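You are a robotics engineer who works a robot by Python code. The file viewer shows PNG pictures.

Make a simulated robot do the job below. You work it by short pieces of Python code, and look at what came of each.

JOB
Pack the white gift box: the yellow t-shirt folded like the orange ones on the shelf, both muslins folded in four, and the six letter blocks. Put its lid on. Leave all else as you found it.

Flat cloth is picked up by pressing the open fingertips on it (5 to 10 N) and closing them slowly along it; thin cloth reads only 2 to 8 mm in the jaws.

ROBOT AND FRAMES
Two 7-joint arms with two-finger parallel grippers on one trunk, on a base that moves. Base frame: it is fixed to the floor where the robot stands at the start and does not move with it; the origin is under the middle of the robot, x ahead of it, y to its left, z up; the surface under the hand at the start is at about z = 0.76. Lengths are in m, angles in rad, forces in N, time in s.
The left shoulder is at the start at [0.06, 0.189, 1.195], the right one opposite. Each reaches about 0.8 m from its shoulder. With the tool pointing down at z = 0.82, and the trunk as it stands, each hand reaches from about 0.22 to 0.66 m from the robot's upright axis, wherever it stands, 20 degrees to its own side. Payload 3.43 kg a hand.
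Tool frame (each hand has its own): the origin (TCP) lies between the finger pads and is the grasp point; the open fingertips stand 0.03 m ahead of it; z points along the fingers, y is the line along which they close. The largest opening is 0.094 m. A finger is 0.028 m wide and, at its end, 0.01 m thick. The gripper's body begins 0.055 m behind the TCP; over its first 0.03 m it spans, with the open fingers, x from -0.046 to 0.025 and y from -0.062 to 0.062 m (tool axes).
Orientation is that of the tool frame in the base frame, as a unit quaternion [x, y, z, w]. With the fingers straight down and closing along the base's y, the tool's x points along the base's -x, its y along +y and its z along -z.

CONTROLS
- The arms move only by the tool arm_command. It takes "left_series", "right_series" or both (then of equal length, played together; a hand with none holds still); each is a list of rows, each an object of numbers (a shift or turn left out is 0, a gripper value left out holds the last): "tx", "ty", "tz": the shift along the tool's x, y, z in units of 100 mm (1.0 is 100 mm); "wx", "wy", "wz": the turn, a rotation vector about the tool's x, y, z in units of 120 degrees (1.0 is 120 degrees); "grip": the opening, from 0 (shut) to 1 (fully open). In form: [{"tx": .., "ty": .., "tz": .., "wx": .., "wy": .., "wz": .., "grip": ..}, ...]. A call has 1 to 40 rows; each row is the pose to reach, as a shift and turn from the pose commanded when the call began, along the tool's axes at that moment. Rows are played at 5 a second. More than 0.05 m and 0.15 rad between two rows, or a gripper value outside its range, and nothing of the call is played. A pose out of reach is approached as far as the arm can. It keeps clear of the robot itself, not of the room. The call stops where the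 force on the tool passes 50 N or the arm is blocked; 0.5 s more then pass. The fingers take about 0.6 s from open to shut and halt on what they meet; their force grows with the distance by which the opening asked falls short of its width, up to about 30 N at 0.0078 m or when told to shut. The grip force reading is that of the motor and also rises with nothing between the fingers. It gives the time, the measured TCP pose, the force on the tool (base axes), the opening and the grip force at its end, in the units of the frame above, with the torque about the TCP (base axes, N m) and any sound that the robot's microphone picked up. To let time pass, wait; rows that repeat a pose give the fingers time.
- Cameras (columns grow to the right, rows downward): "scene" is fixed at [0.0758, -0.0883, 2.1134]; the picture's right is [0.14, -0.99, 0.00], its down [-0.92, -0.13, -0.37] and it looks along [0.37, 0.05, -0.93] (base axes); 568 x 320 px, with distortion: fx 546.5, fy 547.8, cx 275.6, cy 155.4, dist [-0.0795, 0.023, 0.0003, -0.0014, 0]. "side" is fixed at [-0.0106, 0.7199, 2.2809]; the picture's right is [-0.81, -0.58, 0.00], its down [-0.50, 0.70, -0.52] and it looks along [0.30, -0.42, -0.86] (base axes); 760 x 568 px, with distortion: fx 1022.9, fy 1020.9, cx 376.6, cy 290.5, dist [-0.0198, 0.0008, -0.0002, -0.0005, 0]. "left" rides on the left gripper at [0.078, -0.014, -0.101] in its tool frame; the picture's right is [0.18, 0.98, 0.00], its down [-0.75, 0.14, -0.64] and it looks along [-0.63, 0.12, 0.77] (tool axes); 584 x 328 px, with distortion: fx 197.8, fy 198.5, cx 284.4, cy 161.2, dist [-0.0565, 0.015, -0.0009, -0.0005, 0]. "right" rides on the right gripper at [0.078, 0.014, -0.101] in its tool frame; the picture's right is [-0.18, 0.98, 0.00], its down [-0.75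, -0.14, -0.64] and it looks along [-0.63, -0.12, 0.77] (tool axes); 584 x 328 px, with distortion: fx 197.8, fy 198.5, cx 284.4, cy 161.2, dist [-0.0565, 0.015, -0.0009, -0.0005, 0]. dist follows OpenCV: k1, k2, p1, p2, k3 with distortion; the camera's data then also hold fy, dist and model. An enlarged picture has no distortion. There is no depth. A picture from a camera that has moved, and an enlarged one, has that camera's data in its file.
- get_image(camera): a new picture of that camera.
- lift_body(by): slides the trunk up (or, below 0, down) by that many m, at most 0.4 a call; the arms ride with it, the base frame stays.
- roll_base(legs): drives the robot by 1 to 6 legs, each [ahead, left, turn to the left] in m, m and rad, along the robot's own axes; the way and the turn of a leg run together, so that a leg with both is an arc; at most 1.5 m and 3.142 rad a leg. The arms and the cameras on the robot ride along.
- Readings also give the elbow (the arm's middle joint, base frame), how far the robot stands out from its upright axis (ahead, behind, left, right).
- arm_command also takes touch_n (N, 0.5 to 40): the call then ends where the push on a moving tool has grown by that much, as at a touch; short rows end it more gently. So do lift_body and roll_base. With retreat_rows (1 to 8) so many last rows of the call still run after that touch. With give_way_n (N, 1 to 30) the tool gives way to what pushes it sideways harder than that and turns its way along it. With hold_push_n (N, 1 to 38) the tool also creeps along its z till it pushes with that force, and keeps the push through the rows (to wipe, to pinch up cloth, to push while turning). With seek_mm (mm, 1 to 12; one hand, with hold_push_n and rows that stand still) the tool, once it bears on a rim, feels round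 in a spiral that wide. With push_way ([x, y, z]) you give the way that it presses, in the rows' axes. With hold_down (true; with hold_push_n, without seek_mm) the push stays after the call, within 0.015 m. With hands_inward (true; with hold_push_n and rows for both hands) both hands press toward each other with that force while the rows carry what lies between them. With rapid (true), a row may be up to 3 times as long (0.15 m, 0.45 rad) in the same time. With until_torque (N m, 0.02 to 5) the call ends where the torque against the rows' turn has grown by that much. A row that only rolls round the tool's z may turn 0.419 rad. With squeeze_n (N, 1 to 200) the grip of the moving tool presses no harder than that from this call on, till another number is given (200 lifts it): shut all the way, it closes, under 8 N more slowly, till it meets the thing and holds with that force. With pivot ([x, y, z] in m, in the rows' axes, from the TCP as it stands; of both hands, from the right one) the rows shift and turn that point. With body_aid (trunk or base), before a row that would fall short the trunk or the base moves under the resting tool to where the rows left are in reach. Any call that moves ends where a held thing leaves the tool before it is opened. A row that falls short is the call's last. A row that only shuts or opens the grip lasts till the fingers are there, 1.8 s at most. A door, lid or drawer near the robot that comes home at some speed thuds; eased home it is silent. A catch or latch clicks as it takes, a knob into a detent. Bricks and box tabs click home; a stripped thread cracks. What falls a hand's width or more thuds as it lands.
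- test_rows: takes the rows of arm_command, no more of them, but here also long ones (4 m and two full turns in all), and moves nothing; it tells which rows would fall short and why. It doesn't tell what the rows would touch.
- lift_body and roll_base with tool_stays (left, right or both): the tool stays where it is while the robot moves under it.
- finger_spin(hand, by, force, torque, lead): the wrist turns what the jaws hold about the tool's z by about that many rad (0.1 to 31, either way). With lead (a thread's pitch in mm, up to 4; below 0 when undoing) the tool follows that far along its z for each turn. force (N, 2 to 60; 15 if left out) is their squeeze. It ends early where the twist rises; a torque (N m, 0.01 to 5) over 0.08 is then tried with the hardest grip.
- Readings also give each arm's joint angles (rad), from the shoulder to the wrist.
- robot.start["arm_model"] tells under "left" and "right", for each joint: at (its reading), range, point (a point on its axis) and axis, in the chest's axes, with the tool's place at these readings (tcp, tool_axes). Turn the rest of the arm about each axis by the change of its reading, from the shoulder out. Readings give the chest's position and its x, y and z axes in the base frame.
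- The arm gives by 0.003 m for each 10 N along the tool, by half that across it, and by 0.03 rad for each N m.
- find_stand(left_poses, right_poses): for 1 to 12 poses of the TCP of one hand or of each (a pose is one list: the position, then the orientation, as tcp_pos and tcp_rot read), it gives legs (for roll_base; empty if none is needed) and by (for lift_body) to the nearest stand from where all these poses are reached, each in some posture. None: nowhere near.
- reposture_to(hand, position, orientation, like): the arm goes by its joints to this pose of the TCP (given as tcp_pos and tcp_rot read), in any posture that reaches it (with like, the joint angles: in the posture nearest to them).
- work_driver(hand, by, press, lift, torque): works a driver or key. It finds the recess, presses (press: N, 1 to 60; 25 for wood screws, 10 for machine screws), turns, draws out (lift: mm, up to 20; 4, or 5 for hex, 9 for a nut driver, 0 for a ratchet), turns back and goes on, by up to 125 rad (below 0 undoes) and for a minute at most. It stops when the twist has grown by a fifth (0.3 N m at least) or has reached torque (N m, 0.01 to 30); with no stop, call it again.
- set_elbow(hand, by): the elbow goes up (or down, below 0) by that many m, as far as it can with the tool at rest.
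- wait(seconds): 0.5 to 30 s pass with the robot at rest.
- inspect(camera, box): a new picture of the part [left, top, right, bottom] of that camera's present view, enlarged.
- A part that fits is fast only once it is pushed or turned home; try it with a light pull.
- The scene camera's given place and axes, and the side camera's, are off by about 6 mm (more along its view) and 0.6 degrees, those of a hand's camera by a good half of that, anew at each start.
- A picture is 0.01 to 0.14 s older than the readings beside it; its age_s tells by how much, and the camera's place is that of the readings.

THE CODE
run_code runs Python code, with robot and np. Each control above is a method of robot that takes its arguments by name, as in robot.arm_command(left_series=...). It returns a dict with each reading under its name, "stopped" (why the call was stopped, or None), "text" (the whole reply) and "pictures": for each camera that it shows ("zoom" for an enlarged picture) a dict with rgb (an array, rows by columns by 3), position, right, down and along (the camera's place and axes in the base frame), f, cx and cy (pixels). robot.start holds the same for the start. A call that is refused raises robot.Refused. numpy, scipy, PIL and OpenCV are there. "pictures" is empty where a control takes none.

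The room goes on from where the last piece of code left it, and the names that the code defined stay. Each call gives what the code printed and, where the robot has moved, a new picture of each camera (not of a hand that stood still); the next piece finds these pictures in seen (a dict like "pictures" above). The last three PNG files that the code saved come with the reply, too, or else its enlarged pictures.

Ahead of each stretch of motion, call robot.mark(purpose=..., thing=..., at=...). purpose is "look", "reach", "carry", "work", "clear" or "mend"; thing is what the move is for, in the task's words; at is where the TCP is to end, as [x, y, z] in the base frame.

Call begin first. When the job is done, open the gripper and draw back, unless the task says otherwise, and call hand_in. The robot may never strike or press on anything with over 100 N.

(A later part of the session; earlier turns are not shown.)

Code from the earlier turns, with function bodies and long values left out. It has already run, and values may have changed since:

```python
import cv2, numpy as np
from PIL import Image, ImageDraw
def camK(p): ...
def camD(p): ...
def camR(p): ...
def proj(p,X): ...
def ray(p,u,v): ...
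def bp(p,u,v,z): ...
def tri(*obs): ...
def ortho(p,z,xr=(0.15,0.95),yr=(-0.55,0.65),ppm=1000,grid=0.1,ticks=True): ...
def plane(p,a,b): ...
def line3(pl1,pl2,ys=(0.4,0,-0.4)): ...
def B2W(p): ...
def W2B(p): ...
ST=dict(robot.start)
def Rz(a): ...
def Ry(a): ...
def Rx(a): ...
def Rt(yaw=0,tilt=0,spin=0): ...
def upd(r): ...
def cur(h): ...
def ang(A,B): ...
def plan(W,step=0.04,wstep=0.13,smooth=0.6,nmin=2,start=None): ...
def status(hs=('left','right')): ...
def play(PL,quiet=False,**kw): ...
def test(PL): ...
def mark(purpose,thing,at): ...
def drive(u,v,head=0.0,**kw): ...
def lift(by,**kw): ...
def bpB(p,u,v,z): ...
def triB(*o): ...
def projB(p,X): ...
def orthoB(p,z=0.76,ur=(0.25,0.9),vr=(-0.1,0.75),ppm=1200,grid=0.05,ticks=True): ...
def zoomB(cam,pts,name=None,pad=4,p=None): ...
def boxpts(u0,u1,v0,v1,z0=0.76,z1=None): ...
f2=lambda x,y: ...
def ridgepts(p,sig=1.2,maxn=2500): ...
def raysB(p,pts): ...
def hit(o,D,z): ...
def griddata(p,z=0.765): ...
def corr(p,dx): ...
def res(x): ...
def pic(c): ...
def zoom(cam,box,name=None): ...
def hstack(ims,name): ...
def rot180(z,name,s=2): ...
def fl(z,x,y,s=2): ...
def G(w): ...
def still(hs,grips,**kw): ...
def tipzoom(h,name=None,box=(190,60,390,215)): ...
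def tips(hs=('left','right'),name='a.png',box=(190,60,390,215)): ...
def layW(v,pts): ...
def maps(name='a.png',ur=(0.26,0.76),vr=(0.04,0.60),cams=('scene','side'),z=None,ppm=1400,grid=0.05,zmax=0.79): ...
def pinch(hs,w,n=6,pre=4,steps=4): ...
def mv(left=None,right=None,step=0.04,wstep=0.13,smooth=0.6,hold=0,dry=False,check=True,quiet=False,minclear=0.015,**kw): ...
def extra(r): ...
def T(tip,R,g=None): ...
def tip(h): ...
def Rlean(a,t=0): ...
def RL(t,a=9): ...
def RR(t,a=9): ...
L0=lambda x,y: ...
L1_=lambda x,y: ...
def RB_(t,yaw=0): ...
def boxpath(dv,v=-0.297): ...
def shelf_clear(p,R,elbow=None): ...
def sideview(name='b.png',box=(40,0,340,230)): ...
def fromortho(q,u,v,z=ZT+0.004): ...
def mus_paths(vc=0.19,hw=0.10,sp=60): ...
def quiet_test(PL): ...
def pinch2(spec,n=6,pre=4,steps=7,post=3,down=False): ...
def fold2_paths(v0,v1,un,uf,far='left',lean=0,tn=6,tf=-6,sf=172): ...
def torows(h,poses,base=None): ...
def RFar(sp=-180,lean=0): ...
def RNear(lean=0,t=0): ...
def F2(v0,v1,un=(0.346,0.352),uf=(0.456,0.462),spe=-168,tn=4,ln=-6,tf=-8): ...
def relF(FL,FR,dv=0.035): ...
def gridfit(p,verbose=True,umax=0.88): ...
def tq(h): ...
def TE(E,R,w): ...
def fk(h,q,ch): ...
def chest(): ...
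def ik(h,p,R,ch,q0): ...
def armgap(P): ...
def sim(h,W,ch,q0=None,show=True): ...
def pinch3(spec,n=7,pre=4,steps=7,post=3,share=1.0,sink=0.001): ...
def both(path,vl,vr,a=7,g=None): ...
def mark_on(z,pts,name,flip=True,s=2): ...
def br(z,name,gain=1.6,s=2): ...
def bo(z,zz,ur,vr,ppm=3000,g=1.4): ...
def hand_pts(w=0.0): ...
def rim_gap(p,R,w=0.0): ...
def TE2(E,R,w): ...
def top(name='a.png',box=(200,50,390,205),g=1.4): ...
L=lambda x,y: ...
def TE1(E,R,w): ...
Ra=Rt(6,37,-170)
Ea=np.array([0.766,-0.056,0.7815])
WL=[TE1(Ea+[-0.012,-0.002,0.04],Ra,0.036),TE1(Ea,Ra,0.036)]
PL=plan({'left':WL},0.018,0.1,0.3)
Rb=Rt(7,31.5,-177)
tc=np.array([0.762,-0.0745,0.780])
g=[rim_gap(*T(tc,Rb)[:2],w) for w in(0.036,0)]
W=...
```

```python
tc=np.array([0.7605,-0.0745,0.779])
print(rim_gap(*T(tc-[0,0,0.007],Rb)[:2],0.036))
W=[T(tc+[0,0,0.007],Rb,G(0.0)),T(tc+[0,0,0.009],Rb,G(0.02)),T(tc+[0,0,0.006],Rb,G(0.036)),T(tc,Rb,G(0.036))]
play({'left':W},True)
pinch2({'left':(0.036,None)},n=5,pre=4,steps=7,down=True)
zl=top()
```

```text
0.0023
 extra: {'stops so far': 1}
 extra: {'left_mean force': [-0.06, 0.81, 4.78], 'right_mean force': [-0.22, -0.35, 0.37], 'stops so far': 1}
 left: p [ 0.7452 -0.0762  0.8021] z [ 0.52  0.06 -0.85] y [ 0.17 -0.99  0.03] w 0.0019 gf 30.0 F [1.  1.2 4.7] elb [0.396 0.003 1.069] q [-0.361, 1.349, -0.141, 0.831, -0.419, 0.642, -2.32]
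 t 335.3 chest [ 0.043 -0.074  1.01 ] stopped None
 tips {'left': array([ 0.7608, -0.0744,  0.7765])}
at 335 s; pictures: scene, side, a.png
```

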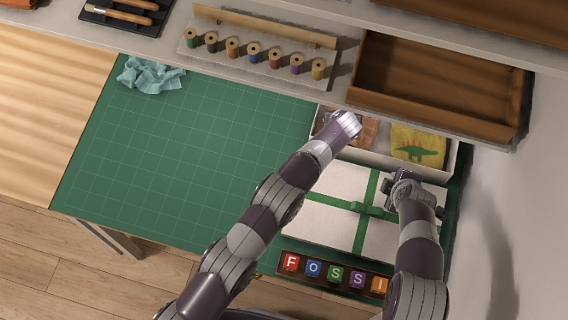

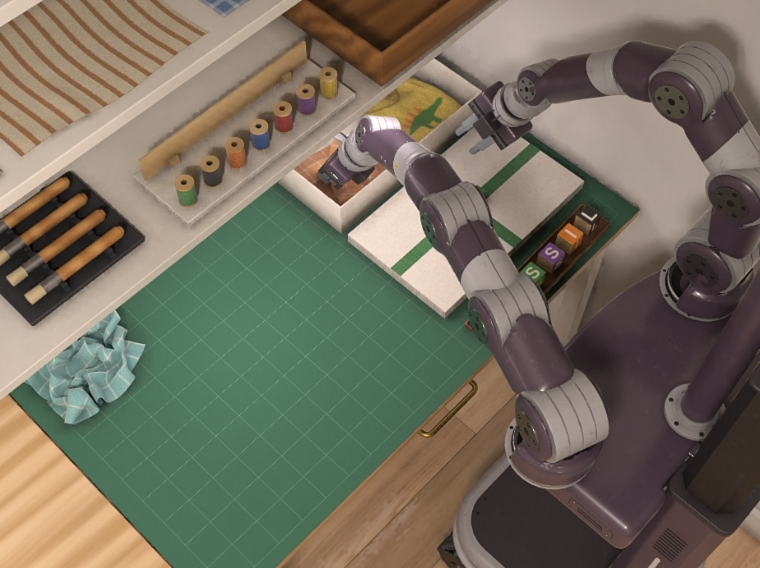

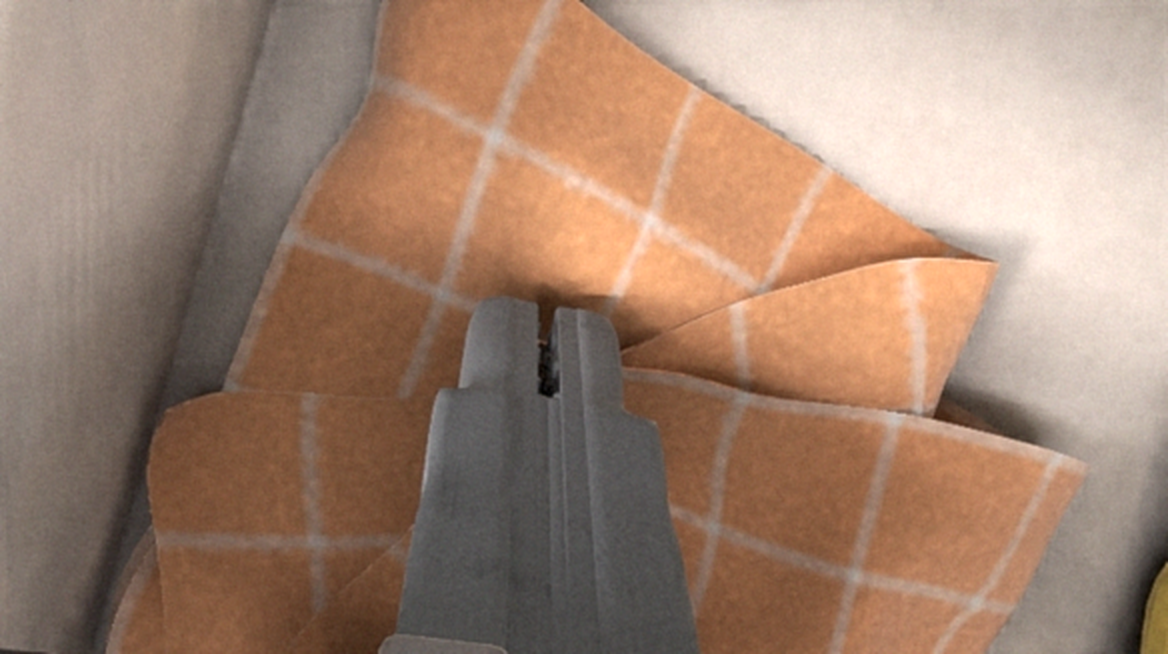

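```python
WL=[T((0.762,-0.076,0.805),Rt(5,34,-177),0),T((0.755,-0.076,0.85),Rt(-3,42,-170),0),T((0.72,-0.06,0.895),Rt(-12,47,-150),0)]
PL=plan({'left':WL},0.025,0.12,0.4);print([rim_gap(p,R,0.002) for p,R,g in PL['left']]);s=sim('left',PL['left'],chest(),show=False);print([(round(x[3],3),x[0][4:6].round(2).tolist()) for x in s])
mv(left=WL,step=0.025,wstep=0.12,smooth=0.4)
zl=top(box=(170,40,410,205));zr=zoomB('right',boxpts(0.68,0.86,-0.2,-0.03,0.78,0.92));br(zr,'b.png',1.5)
z2=zoom('scene',(310,95,400,160));z4=zoom('side',(285,125,385,215));hstack([Image.fromarray(np.clip(z['rgb']*1.3,0,255).astype(np.uint8)) for z in(z2,z4)],'c.png')
```

```text
[0.0081, 0.0164, 0.0251, 0.038, 0.051, 0.0538, 0.0568]
[(np.float64(0.049), [-0.42, 0.63]), (np.float64(0.037), [-0.47, 0.56]), (np.float64(0.033), [-0.56, 0.42]), (np.float64(0.033), [-0.7, 0.29]), (np.float64(0.034), [-0.76, 0.2]), (np.float64(0.038), [-0.84, 0.12]), (np.float64(0.042), [-0.88, 0.08])]
 shelf gap {'left': 0.023}
 test(7 rows): every row is in reach
 extra: {'stops so far': 1}
 left: p [ 0.6989 -0.0559  0.9135] z [ 0.71 -0.15 -0.68] y [ 0.16 -0.92  0.36] w 0.0017 gf 29.8 F [0.  0.4 0.5] elb [0.333 0.043 1.205] q [-0.302, 0.637, 0.297, 1.346, -1.005, 0.086, -1.552]
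 t 337.6 chest [ 0.043 -0.074  1.01 ] stopped None
at 338 s; pictures: scene, left, side, a.png, b.png, c.png
```

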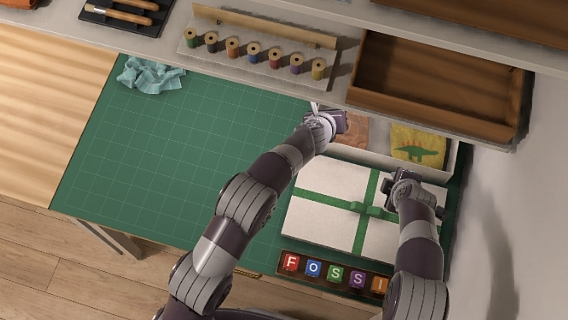

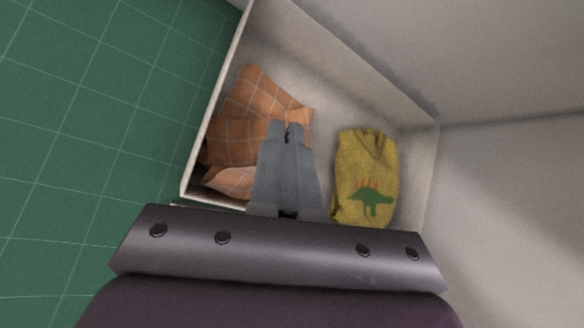

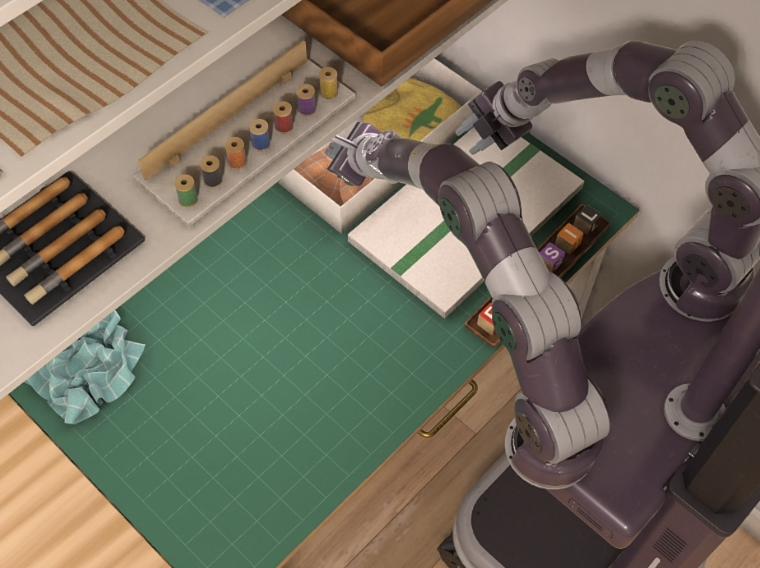

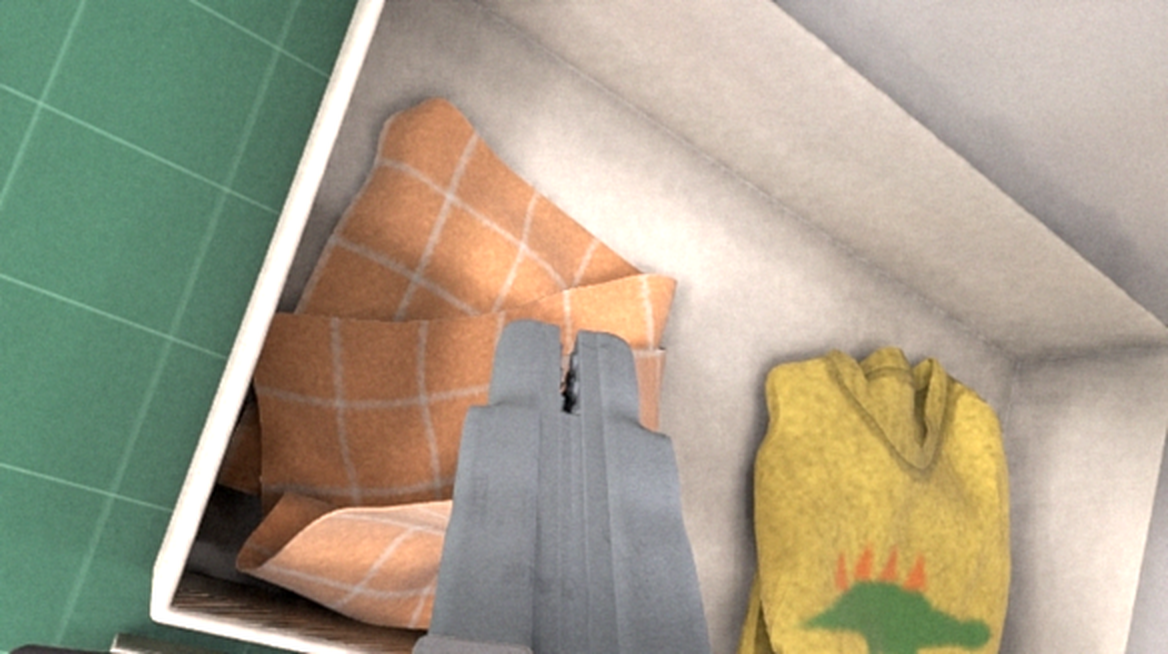

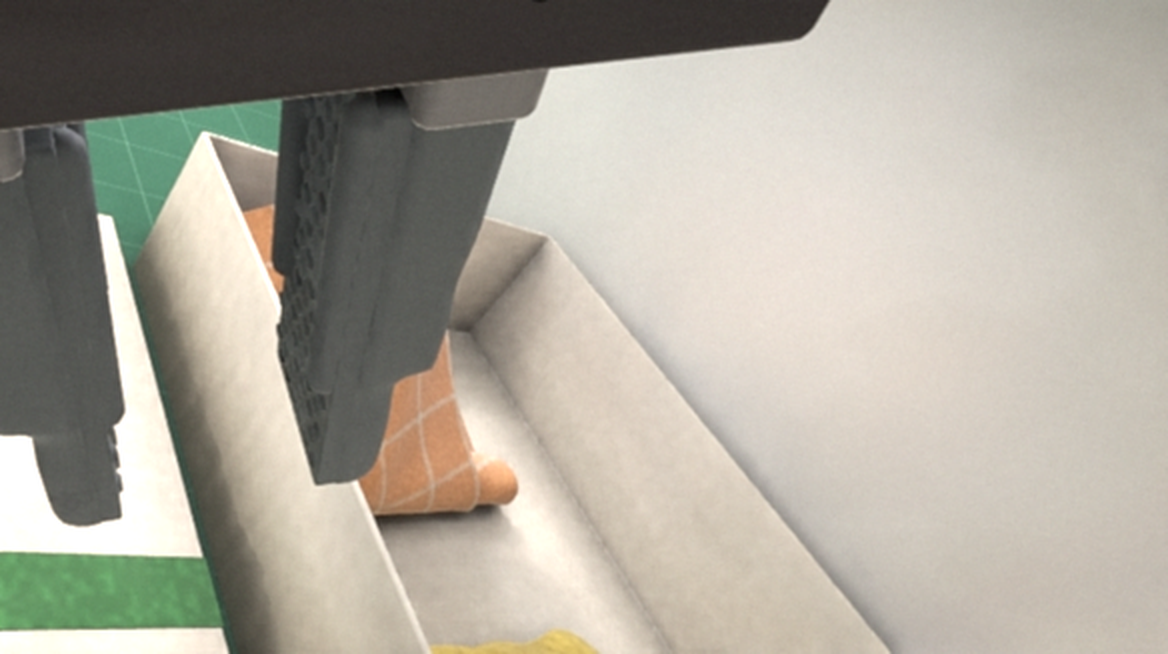

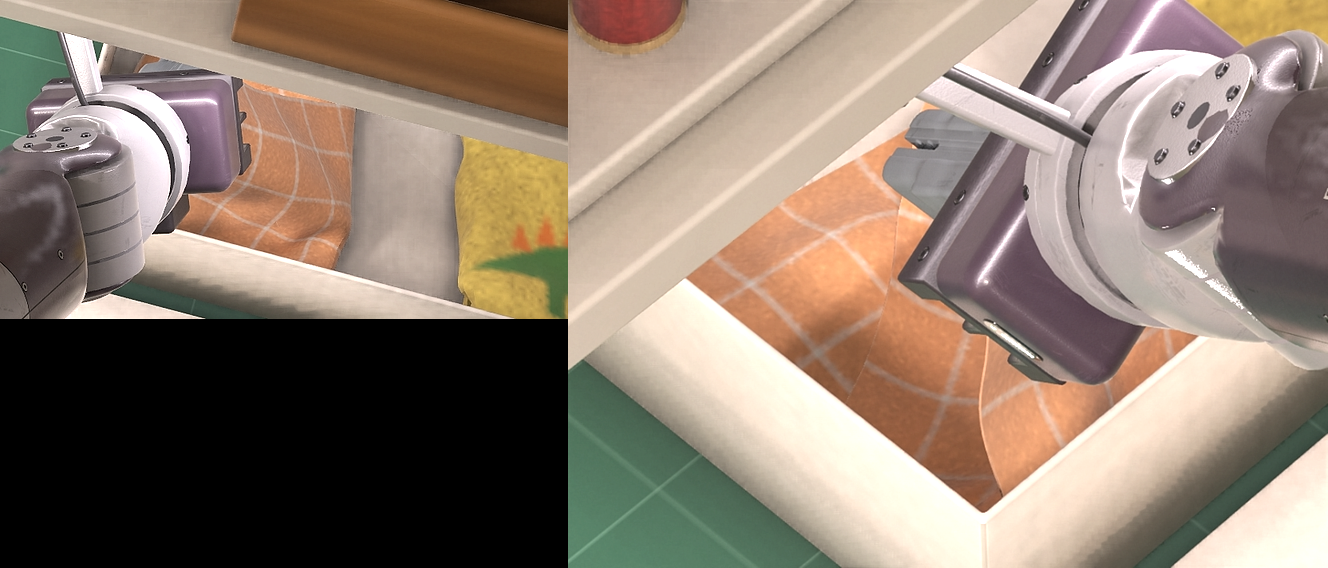

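```python
hstack([bo(zl,0.773,(0.65,0.88),(-0.2,0.01),3000),bo(z4,0.773,(0.65,0.88),(-0.2,0.01),3000)],'a.png')
q0=np.array(ST['left_joint angles'])
for yaw,sp in((10,-165),(20,-165),(20,-150),(25,-160),(15,-140),(30,-170),(10,-120)):
    o=[]
    for u,v,t in((0.745,-0.05,28),(0.78,-0.047,38),(0.815,-0.045,48)):
        R=Rt(yaw,t,sp);p=T((u,v,0.779),R)[0];q,ep,er=ik('left',p,R,chest(),np.array([-0.36,1.35,-0.15,0.8,-0.6,0.6,-2.0]));o.append((rim_gap(p,R,0.002),round(ep,3),round(R[2,1],2)))
    print(yaw,sp,o)
```

```text
10 -165 [(0.0, np.float64(0.0), np.float64(0.12)), (0.0, np.float64(0.0), np.float64(0.16)), (0.0, np.float64(0.0), np.float64(0.19))]
20 -165 [(0.0001, np.float64(0.0), np.float64(0.12)), (0.0009, np.float64(0.0), np.float64(0.16)), (0.0003, np.float64(0.002), np.float64(0.19))]
20 -150 [(0.0, np.float64(0.0), np.float64(0.23)), (0.0, np.float64(0.0), np.float64(0.31)), (0.0, np.float64(0.002), np.float64(0.37))]
25 -160 [(0.0, np.float64(0.0), np.float64(0.16)), (0.0024, np.float64(0.0), np.float64(0.21)), (0.0, np.float64(0.01), np.float64(0.25))]
15 -140 [(0.0, np.float64(0.0), np.float64(0.3)), (0.0, np.float64(0.0), np.float64(0.4)), (0.0, np.float64(0.0), np.float64(0.48))]
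30 -170 [(0.0004, np.float64(0.004), np.float64(0.08)), (0.0095, np.float64(0.007), np.float64(0.11)), (0.0035, np.float64(0.019), np.float64(0.13))]
10 -120 [(0.0, np.float64(0.0), np.float64(0.41)), (0.0, np.float64(0.0), np.float64(0.53)), (0.0, np.float64(0.0), np.float64(0.64))]
at 338 s; pictures: a.png
```

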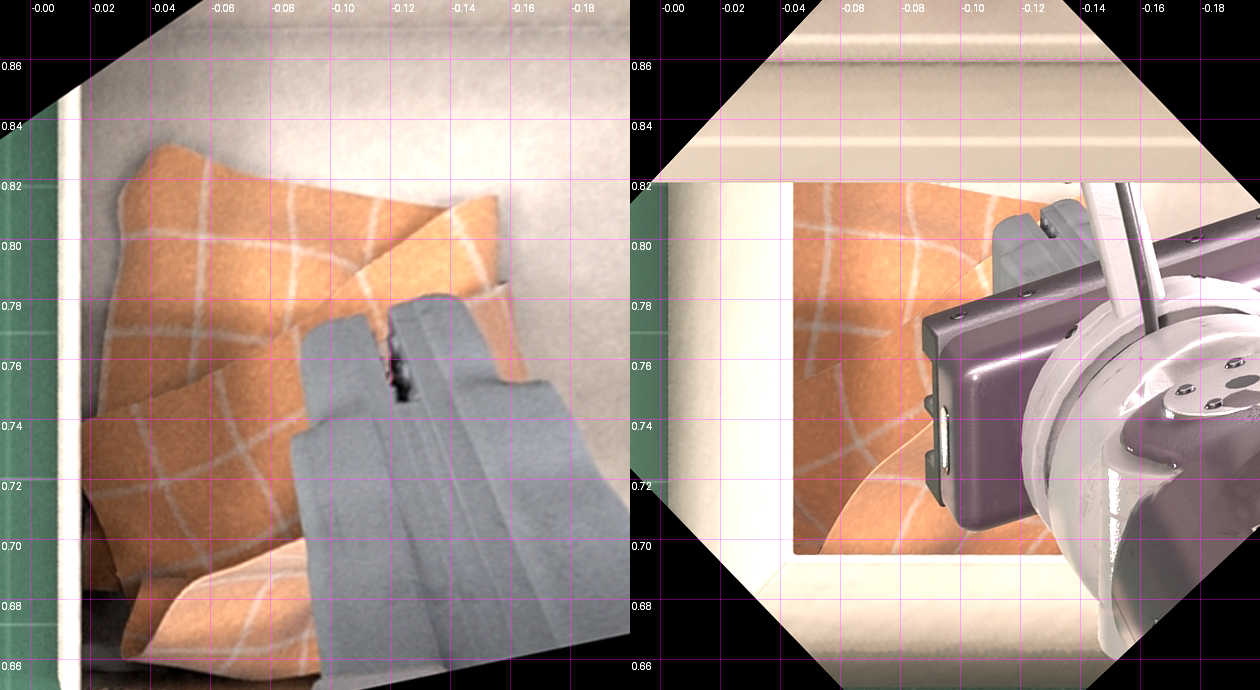

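```python
HP=hand_pts(0.002)
def rim_gapP(p,R,P0=HP):
    P=p+P0@R.T;best=9
    for u0,u1,v0,v1 in((0.651,0.658,-0.382,-0.008),(0.872,0.879,-0.382,-0.008),(0.653,0.879,-0.012,-0.008),(0.653,0.879,-0.382,-0.378)):
        d=np.stack([np.maximum(np.maximum(u0-P[:,0],P[:,0]-u1),0),np.maximum(np.maximum(v0-P[:,1],P[:,1]-v1),0),np.maximum(P[:,2]-0.845,0)],1)
        best=min(best,np.linalg.norm(d,axis=1).min())
    return float(best)
for u,z,ts in((0.758,0.776,(28,30,32)),(0.79,0.777,(38,41)),(0.822,0.778,(46,49,52))):
    out=[]
    for yaw in(5,12,20):
        for sp in(-185,-175,-165):
            for t in ts:
                R=Rt(yaw,t,sp)
                ok=[v for v in np.arange(-0.085,-0.04,0.003) if rim_gapP(T((u,v,z),R)[0],R)>=0.005]
                if not ok: continue
                v=ok[0]
                for x in ok:
                    if x-v<0.004: v=x
                q,ep,er=ik('left',T((u,v,z),R)[0],R,chest(),np.array([-0.36,1.35,-0.15,0.8,-0.6,0.6,-2.2]))
                if ep<0.0015: out.append((round(v,3),yaw,t,sp))
    print(u,sorted(out,reverse=True)[:10])
```

```text
0.758 [(np.float64(-0.055), 20, 30, -165), (np.float64(-0.055), 20, 28, -165), (np.float64(-0.058), 20, 30, -185), (np.float64(-0.067), 12, 28, -165), (np.float64(-0.067), 12, 28, -175), (np.float64(-0.07), 12, 30, -185), (np.float64(-0.07), 12, 28, -185), (np.float64(-0.073), 5, 28, -165), (np.float64(-0.076), 5, 30, -185), (np.float64(-0.076), 5, 28, -175)]
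0.79 [(np.float64(-0.055), 20, 41, -175), (np.float64(-0.058), 20, 41, -185), (np.float64(-0.064), 20, 41, -165), (np.float64(-0.067), 12, 41, -175), (np.float64(-0.067), 12, 41, -185), (np.float64(-0.067), 12, 38, -175), (np.float64(-0.067), 12, 38, -185), (np.float64(-0.073), 12, 41, -165), (np.float64(-0.073), 12, 38, -165), (np.float64(-0.076), 5, 41, -175)]
0.822 [(np.float64(-0.067), 12, 52, -185), (np.float64(-0.067), 12, 49, -185), (np.float64(-0.07), 12, 52, -165), (np.float64(-0.07), 12, 52, -175), (np.float64(-0.073), 5, 46, -175), (np.float64(-0.076), 5, 52, -175), (np.float64(-0.076), 5, 52, -185), (np.float64(-0.076), 5, 49, -175), (np.float64(-0.076), 5, 49, -185), (np.float64(-0.076), 5, 46, -185)]
at 338 s; pictures: none, as the robot has not moved
```

```python
WL=[T((0.765,-0.066,0.862),Rt(2,43,-165),0),T((0.772,-0.069,0.815),Rt(10,35,-172),0),T((0.759,-0.069,0.785),Rt(12,28.5,-172),0)]
PL=plan({'left':WL},0.02,0.12,0.4);print([round(rim_gapP(p,R),3) for p,R,g in PL['left']])
mv(left=WL,step=0.02,wstep=0.12,smooth=0.4)
zl=top(box=(170,40,410,205))
z2=zoom('scene',(310,95,400,160));z4=zoom('side',(285,125,385,215));hstack([Image.fromarray(np.clip(z['rgb']*1.3,0,255).astype(np.uint8)) for z in(z2,z4)],'c.png')
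```

```text
[0.053, 0.05, 0.048, 0.041, 0.031, 0.025, 0.015, 0.011]
 shelf gap {'left': 0.022}
 test(8 rows): every row is in reach
 extra: {'stops so far': 1}
 left: p [ 0.7447 -0.0723  0.8112] z [ 0.47  0.09 -0.88] y [ 0.32 -0.94  0.07] w 0.0017 gf 29.7 F [-0.   0.2  0.9] elb [0.399 0.002 1.056] q [-0.36, 1.403, -0.166, 0.691, -0.356, 0.813, -2.238]
 t 339.6 chest [ 0.043 -0.074  1.01 ] stopped None
at 340 s; pictures: scene, left, side, a.png, c.png
```

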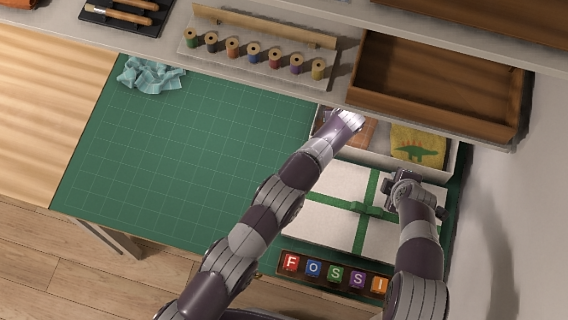

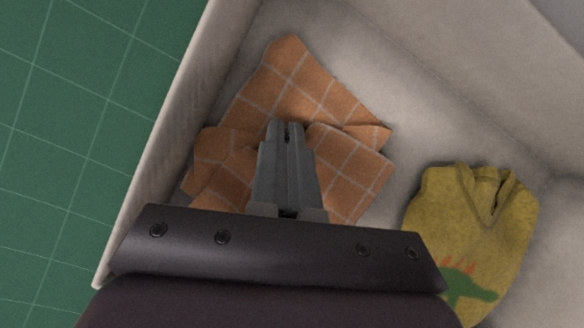

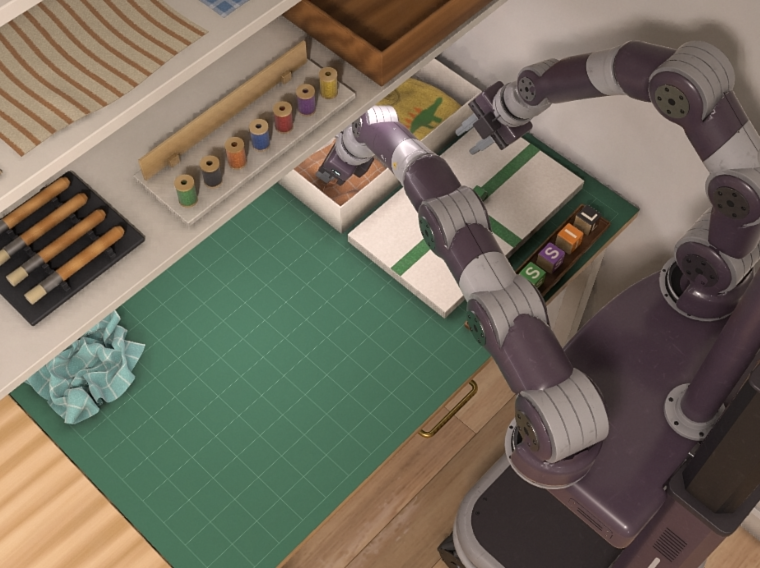

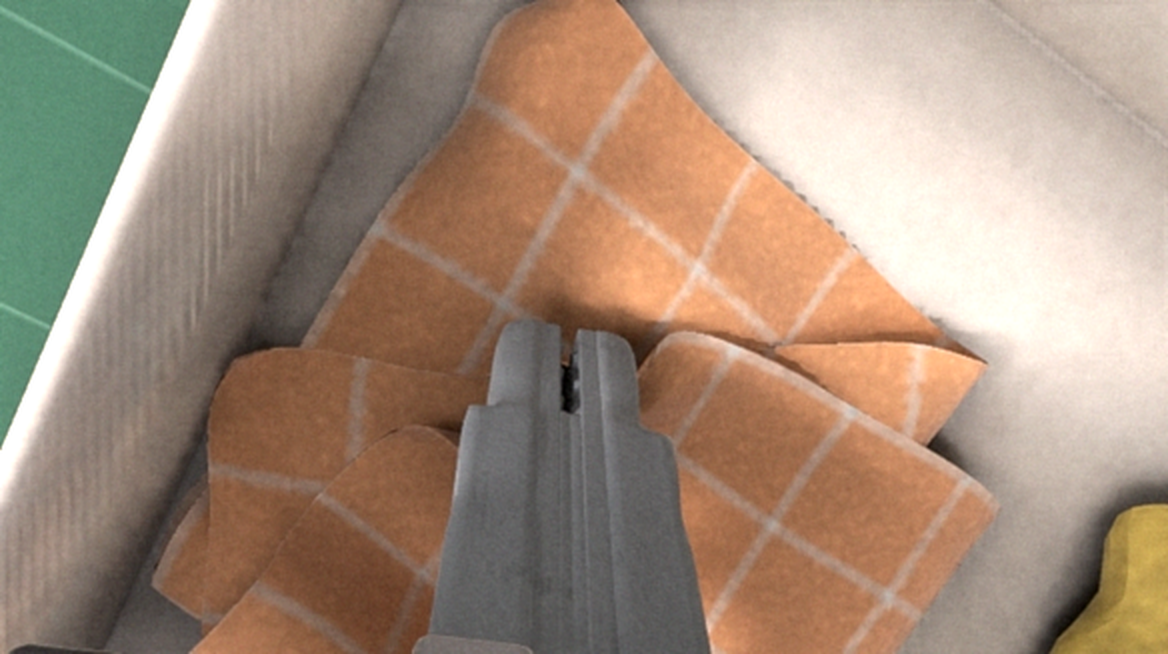

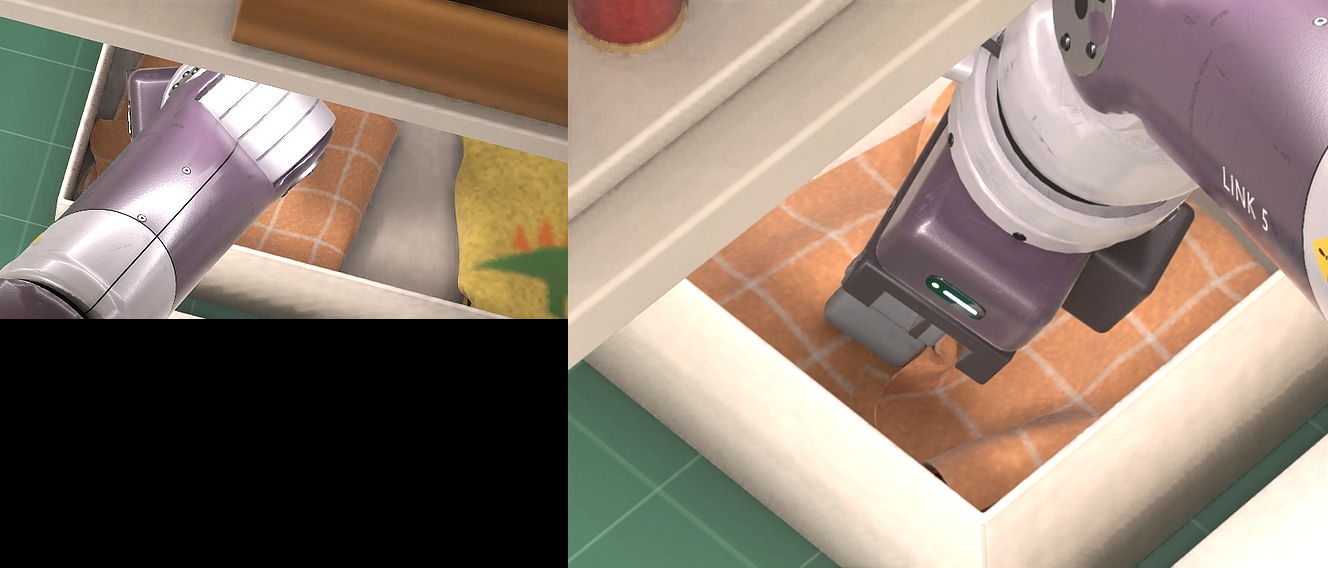

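```python
def low(R): return 0.014*abs(R[2,0])+0.01*abs(R[2,1])   # depth of the lowest fingertip corner under the tip centre
S=[(0.758,-0.069,Rt(12,28.5,-172)),(0.79,-0.069,Rt(12,38,-174)),(0.822,-0.0715,Rt(12,48,-176))]
z0=0.7705
W0=T((S[0][0],S[0][1],z0+low(S[0][2])),S[0][2],0)
mark('work','peach muslin (smooth layers)',T((0.822,-0.07,0.78),S[2][2])[0])
play({'left':[W0]},True)
PL=plan({'left':[T((u,v,z0+low(R)),R,0) for u,v,R in S[1:]]},0.008,0.06,0)
PL['left']=[W0]*3+PL['left']
print([round(rim_gapP(p,R),3) for p,R,g in PL['left']])
if test(PL):
    r=play(PL,False,hold_push_n=2.5,push_way=[float(x) for x in cur('left')[1].T@np.array([0,0,-1.])])
zl=top(box=(150,20,430,205))
z2=zoom('scene',(310,95,400,160));z4=zoom('side',(285,125,385,215));hstack([Image.fromarray(np.clip(z['rgb']*1.3,0,255).astype(np.uint8)) for z in(z2,z4)],'c.png')
```

```text
extra: {'stops so far': 1}
[0.007, 0.007, 0.007, 0.009, 0.008, 0.008, 0.008, 0.009, 0.01, 0.011, 0.012, 0.011]
 test(12 rows): left hand would fall short: row 12 (row 12: the arm is stretched; short by 0.005 m and 0.017 rad; the last pose is in reach with the trunk moved by -0.05 m; with body_aid the robot looks for a place from which the rows are in reach)
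at 340 s; pictures: scene, left, side, a.png, c.png
```

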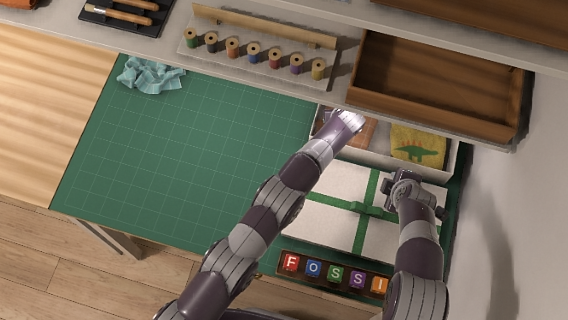

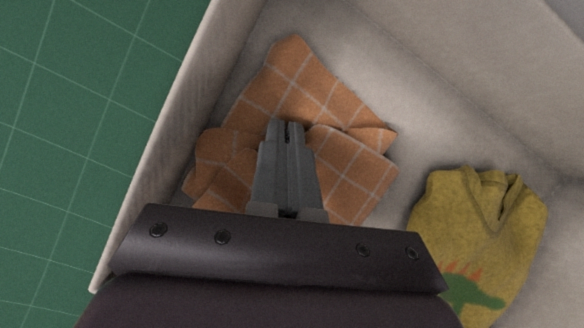

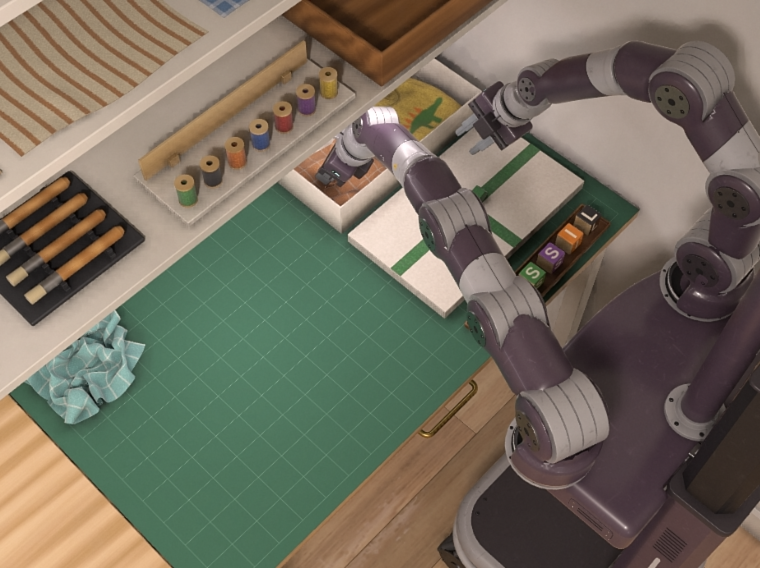

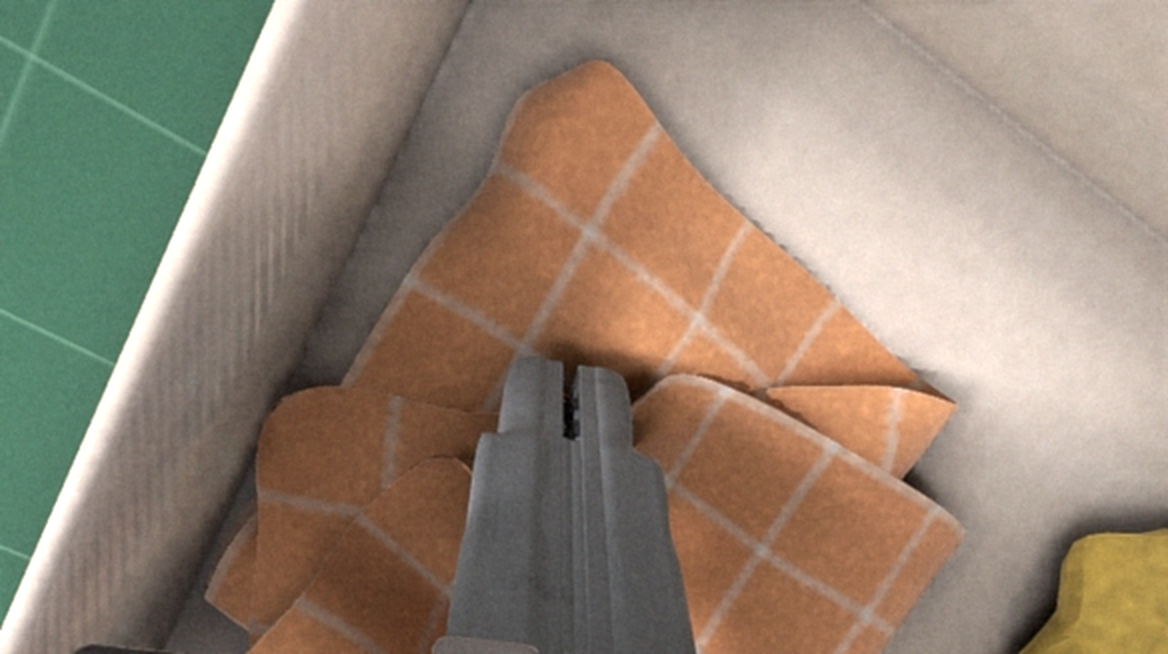

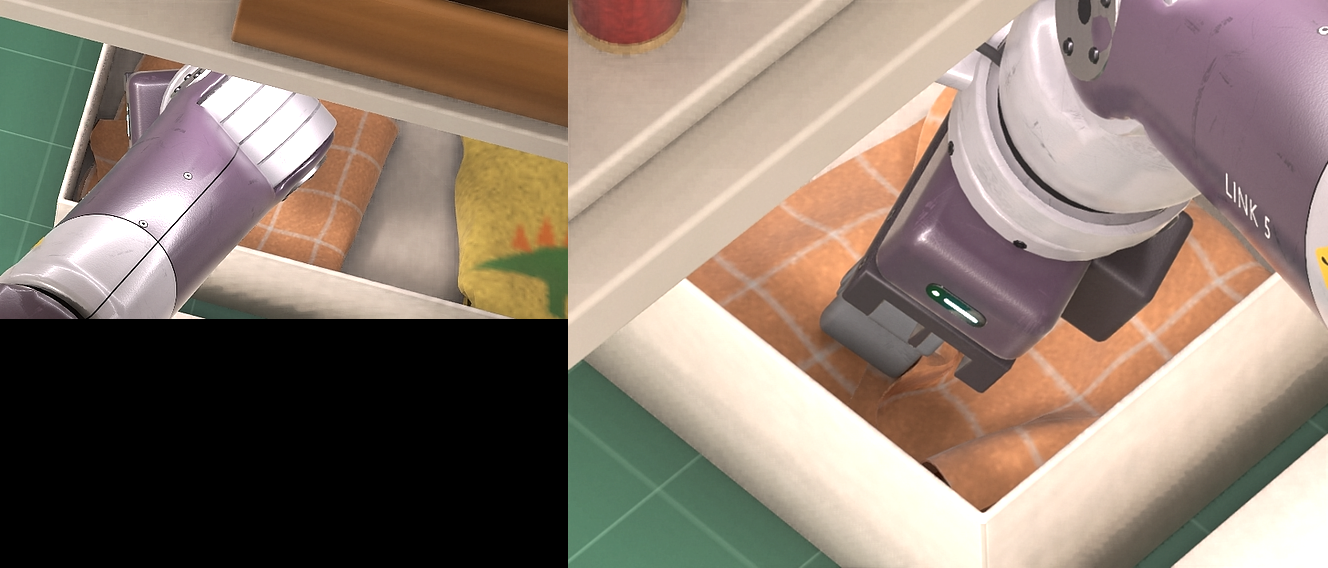

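```python
S=[(0.758,-0.069,Rt(12,28.5,-172)),(0.79,-0.070,Rt(11,39,-174)),(0.82,-0.075,Rt(8,51,-176))]
PL=plan({'left':[T((u,v,z0+low(R)),R,0) for u,v,R in S[1:2]]},0.008,0.06,0)
PL['left']=[W0]*3+PL['left']
print([round(rim_gapP(p,R),3) for p,R,g in PL['left']])
if test(PL):
    r=play(PL,False,hold_push_n=2.5,push_way=[float(x) for x in cur('left')[1].T@np.array([0,0,-1.])])
zl=top(box=(150,20,430,205));print(tip('left'))
z2=zoom('scene',(310,95,400,160));z4=zoom('side',(285,125,385,215));hstack([Image.fromarray(np.clip(z['rgb']*1.3,0,255).astype(np.uint8)) for z in(z2,z4)],'c.png')
```

```text
[0.007, 0.007, 0.007, 0.009, 0.008, 0.008, 0.008, 0.009]
 test(8 rows): every row is in reach
 extra: {'stops so far': 1}
 left: p [ 0.7707 -0.0745  0.8064] z [ 0.61  0.12 -0.78] y [ 0.27 -0.96  0.06] w 0.0017 gf 29.7 F [-1.1  0.2  2.9] elb [ 0.398 -0.002  1.041] q [-0.375, 1.435, -0.136, 0.672, -0.585, 0.66, -2.094]
 t 342.6 chest [ 0.043 -0.073  1.01 ] stopped None
[ 0.78905831 -0.07087641  0.78297464]
at 343 s; pictures: scene, left, side, a.png, c.png
```

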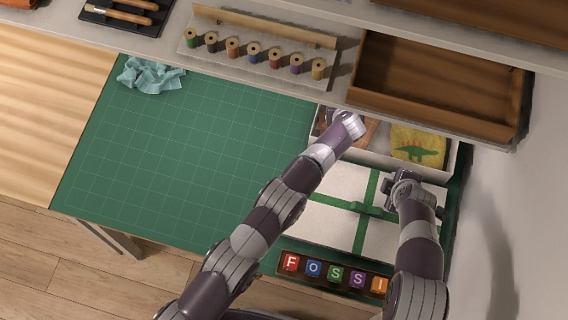

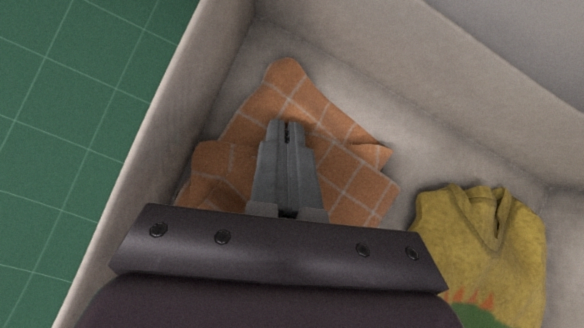

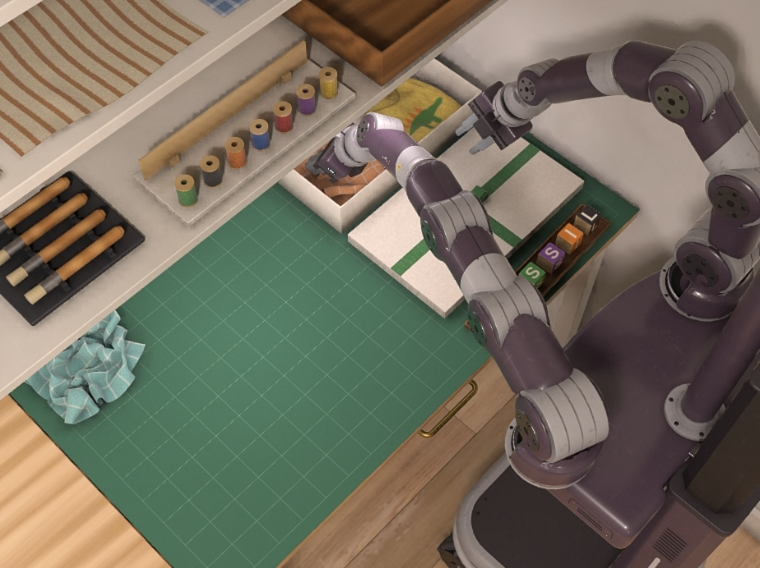

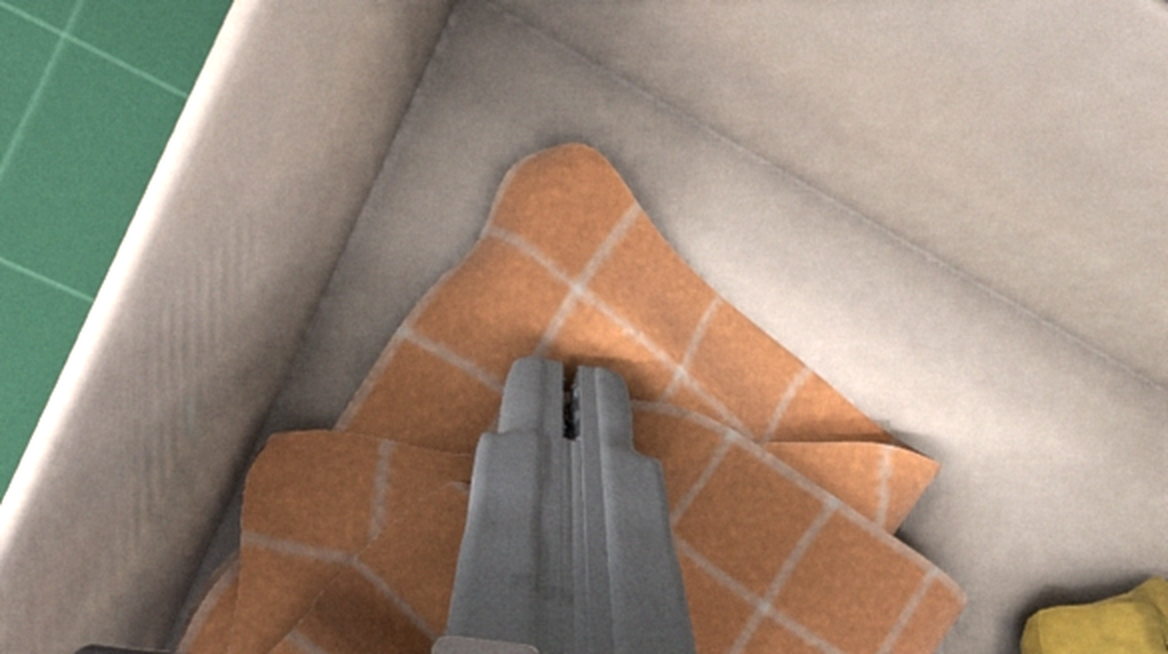

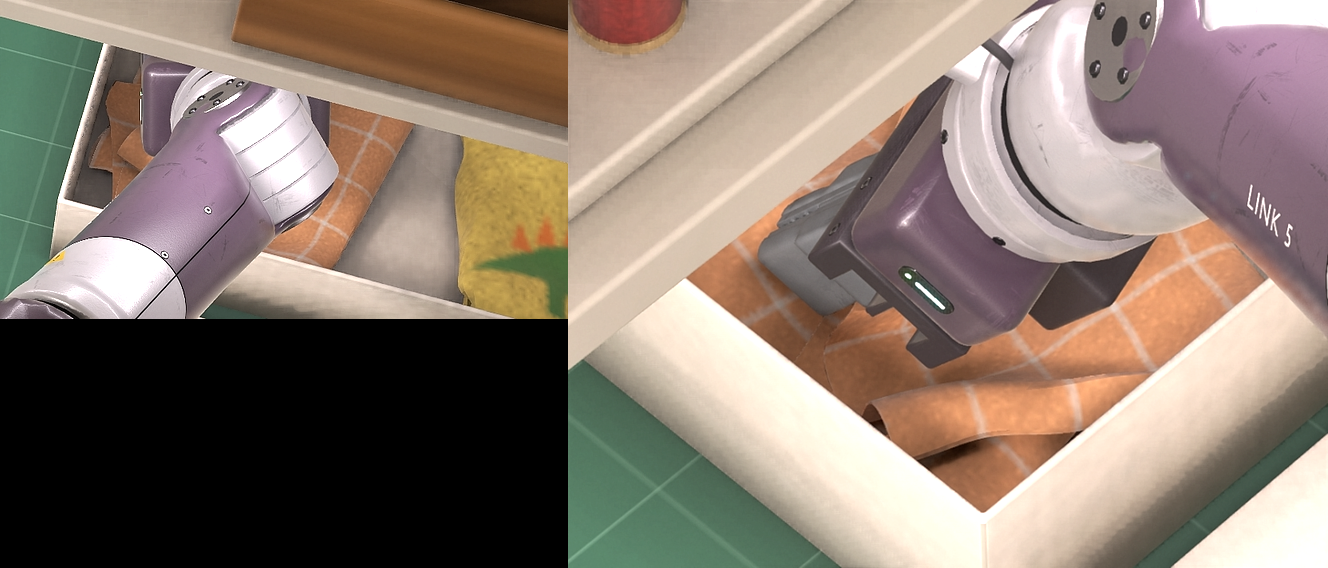

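```python
WL=[T((0.785,-0.07,0.83),Rt(5,43,-168),0),T((0.735,-0.055,0.88),Rt(-3,42,-140),0),T((0.65,-0.02,0.915),Rt(-5,33,-105),0),T((0.56,0.03,0.955),Rt(-3,22,-90),0),T((0.48,0.08,0.985),Rt(0,14,-90),0)]
pr,Rr=cur('right');tr=tip('right')
WR=[T(tr+(np.array([0.44,-0.20,0.88])-tr)*f,RR(28-20*f,7),G(0.04)) for f in(0.1,0.3,0.55,0.8,1)]
PL=plan({'left':WL,'right':WR},0.035,0.13,0.5);print([round(rim_gapP(p,R),3) for p,R,g in PL['left']][:6])
s=sim('left',PL['left'],chest(),show=False);print([(round(x[3],3),x[0][4:6].round(2).tolist()) for x in s])
mark('mend','peach muslin (refold)',WL[-1][0])
mv(left=WL,right=WR,step=0.035,smooth=0.5)
```

```text
[0.012, 0.026, 0.036, 0.039, 0.044, 0.047]
[(np.float64(0.054), [-0.62, 0.58]), (np.float64(0.039), [-0.73, 0.45]), (np.float64(0.029), [-0.72, 0.4]), (np.float64(0.024), [-0.71, 0.34]), (np.float64(0.023), [-0.69, 0.29]), (np.float64(0.024), [-0.62, 0.3]), (np.float64(0.031), [-0.55, 0.32]), (np.float64(0.041), [-0.46, 0.33]), (np.float64(0.052), [-0.37, 0.34]), (np.float64(0.067), [-0.28, 0.38]), (np.float64(0.082), [-0.21, 0.45]), (np.float64(0.099), [-0.15, 0.53]), (np.float64(0.115), [-0.1, 0.61]), (np.float64(0.133), [-0.07, 0.68]), (np.float64(0.15), [-0.05, 0.76]), (np.float64(0.159), [-0.04, 0.8])]
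 shelf gap {'left': 0.014, 'right': 0.057}
Traceback (most recent call last):
  File "code154", line 8, in <module>
    mv(left=WL,right=WR,step=0.035,smooth=0.5)
    ~~^^^^^^^^^^^^^^^^^^^^^^^^^^^^^^^^^^^^^^^^
  File "code32", line 22, in mv
    if min(c.values())<minclear: raise RuntimeError('too near the shelf')
                                 ^^^^^^^^^^^^^^^^^^^^^^^^^^^^^^^^^^^^^^^^
RuntimeError: too near the shelf
at 343 s; pictures: none, as the robot has not moved
```

```python
WL=[T((0.785,-0.07,0.828),Rt(5,44,-168),0),T((0.735,-0.055,0.873),Rt(-3,43,-140),0),T((0.65,-0.02,0.90),Rt(-5,34,-105),0),T((0.56,0.03,0.945),Rt(-3,22,-90),0),T((0.48,0.08,0.985),Rt(0,14,-90),0)]
mv(left=WL,right=WR,step=0.035,smooth=0.5)
z4=zoom('side',(250,130,430,330));Image.fromarray(z4['rgb']).save('a.png')
```

```text
shelf gap {'left': 0.027, 'right': 0.057}
 test(16 rows): every row is in reach
 extra: {'stops so far': 1}
 left: p [0.4718 0.0804 1.0114] z [ 0.24  0.   -0.97] y [ 0.97 -0.    0.24] w 0.0017 gf 30.2 F [-0.   0.3  0.4] elb [0.172 0.108 1.32 ] q [-0.108, 0.079, 0.073, 1.958, -0.038, 0.784, -1.436]
 right: p [ 0.4366 -0.2037  0.9091] z [ 0.14  0.12 -0.98] y [-0.99  0.02 -0.14] w 0.0406 gf 0.1 F [-0.2 -0.2  0.3] elb [ 0.199 -0.251  1.286] q [-0.113, -0.087, 0.635, 1.843, 0.176, 0.604, -1.587]
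 t 346.8 chest [ 0.042 -0.073  1.01 ] stopped None
at 348 s; pictures: scene, right, left, side, a.png
```

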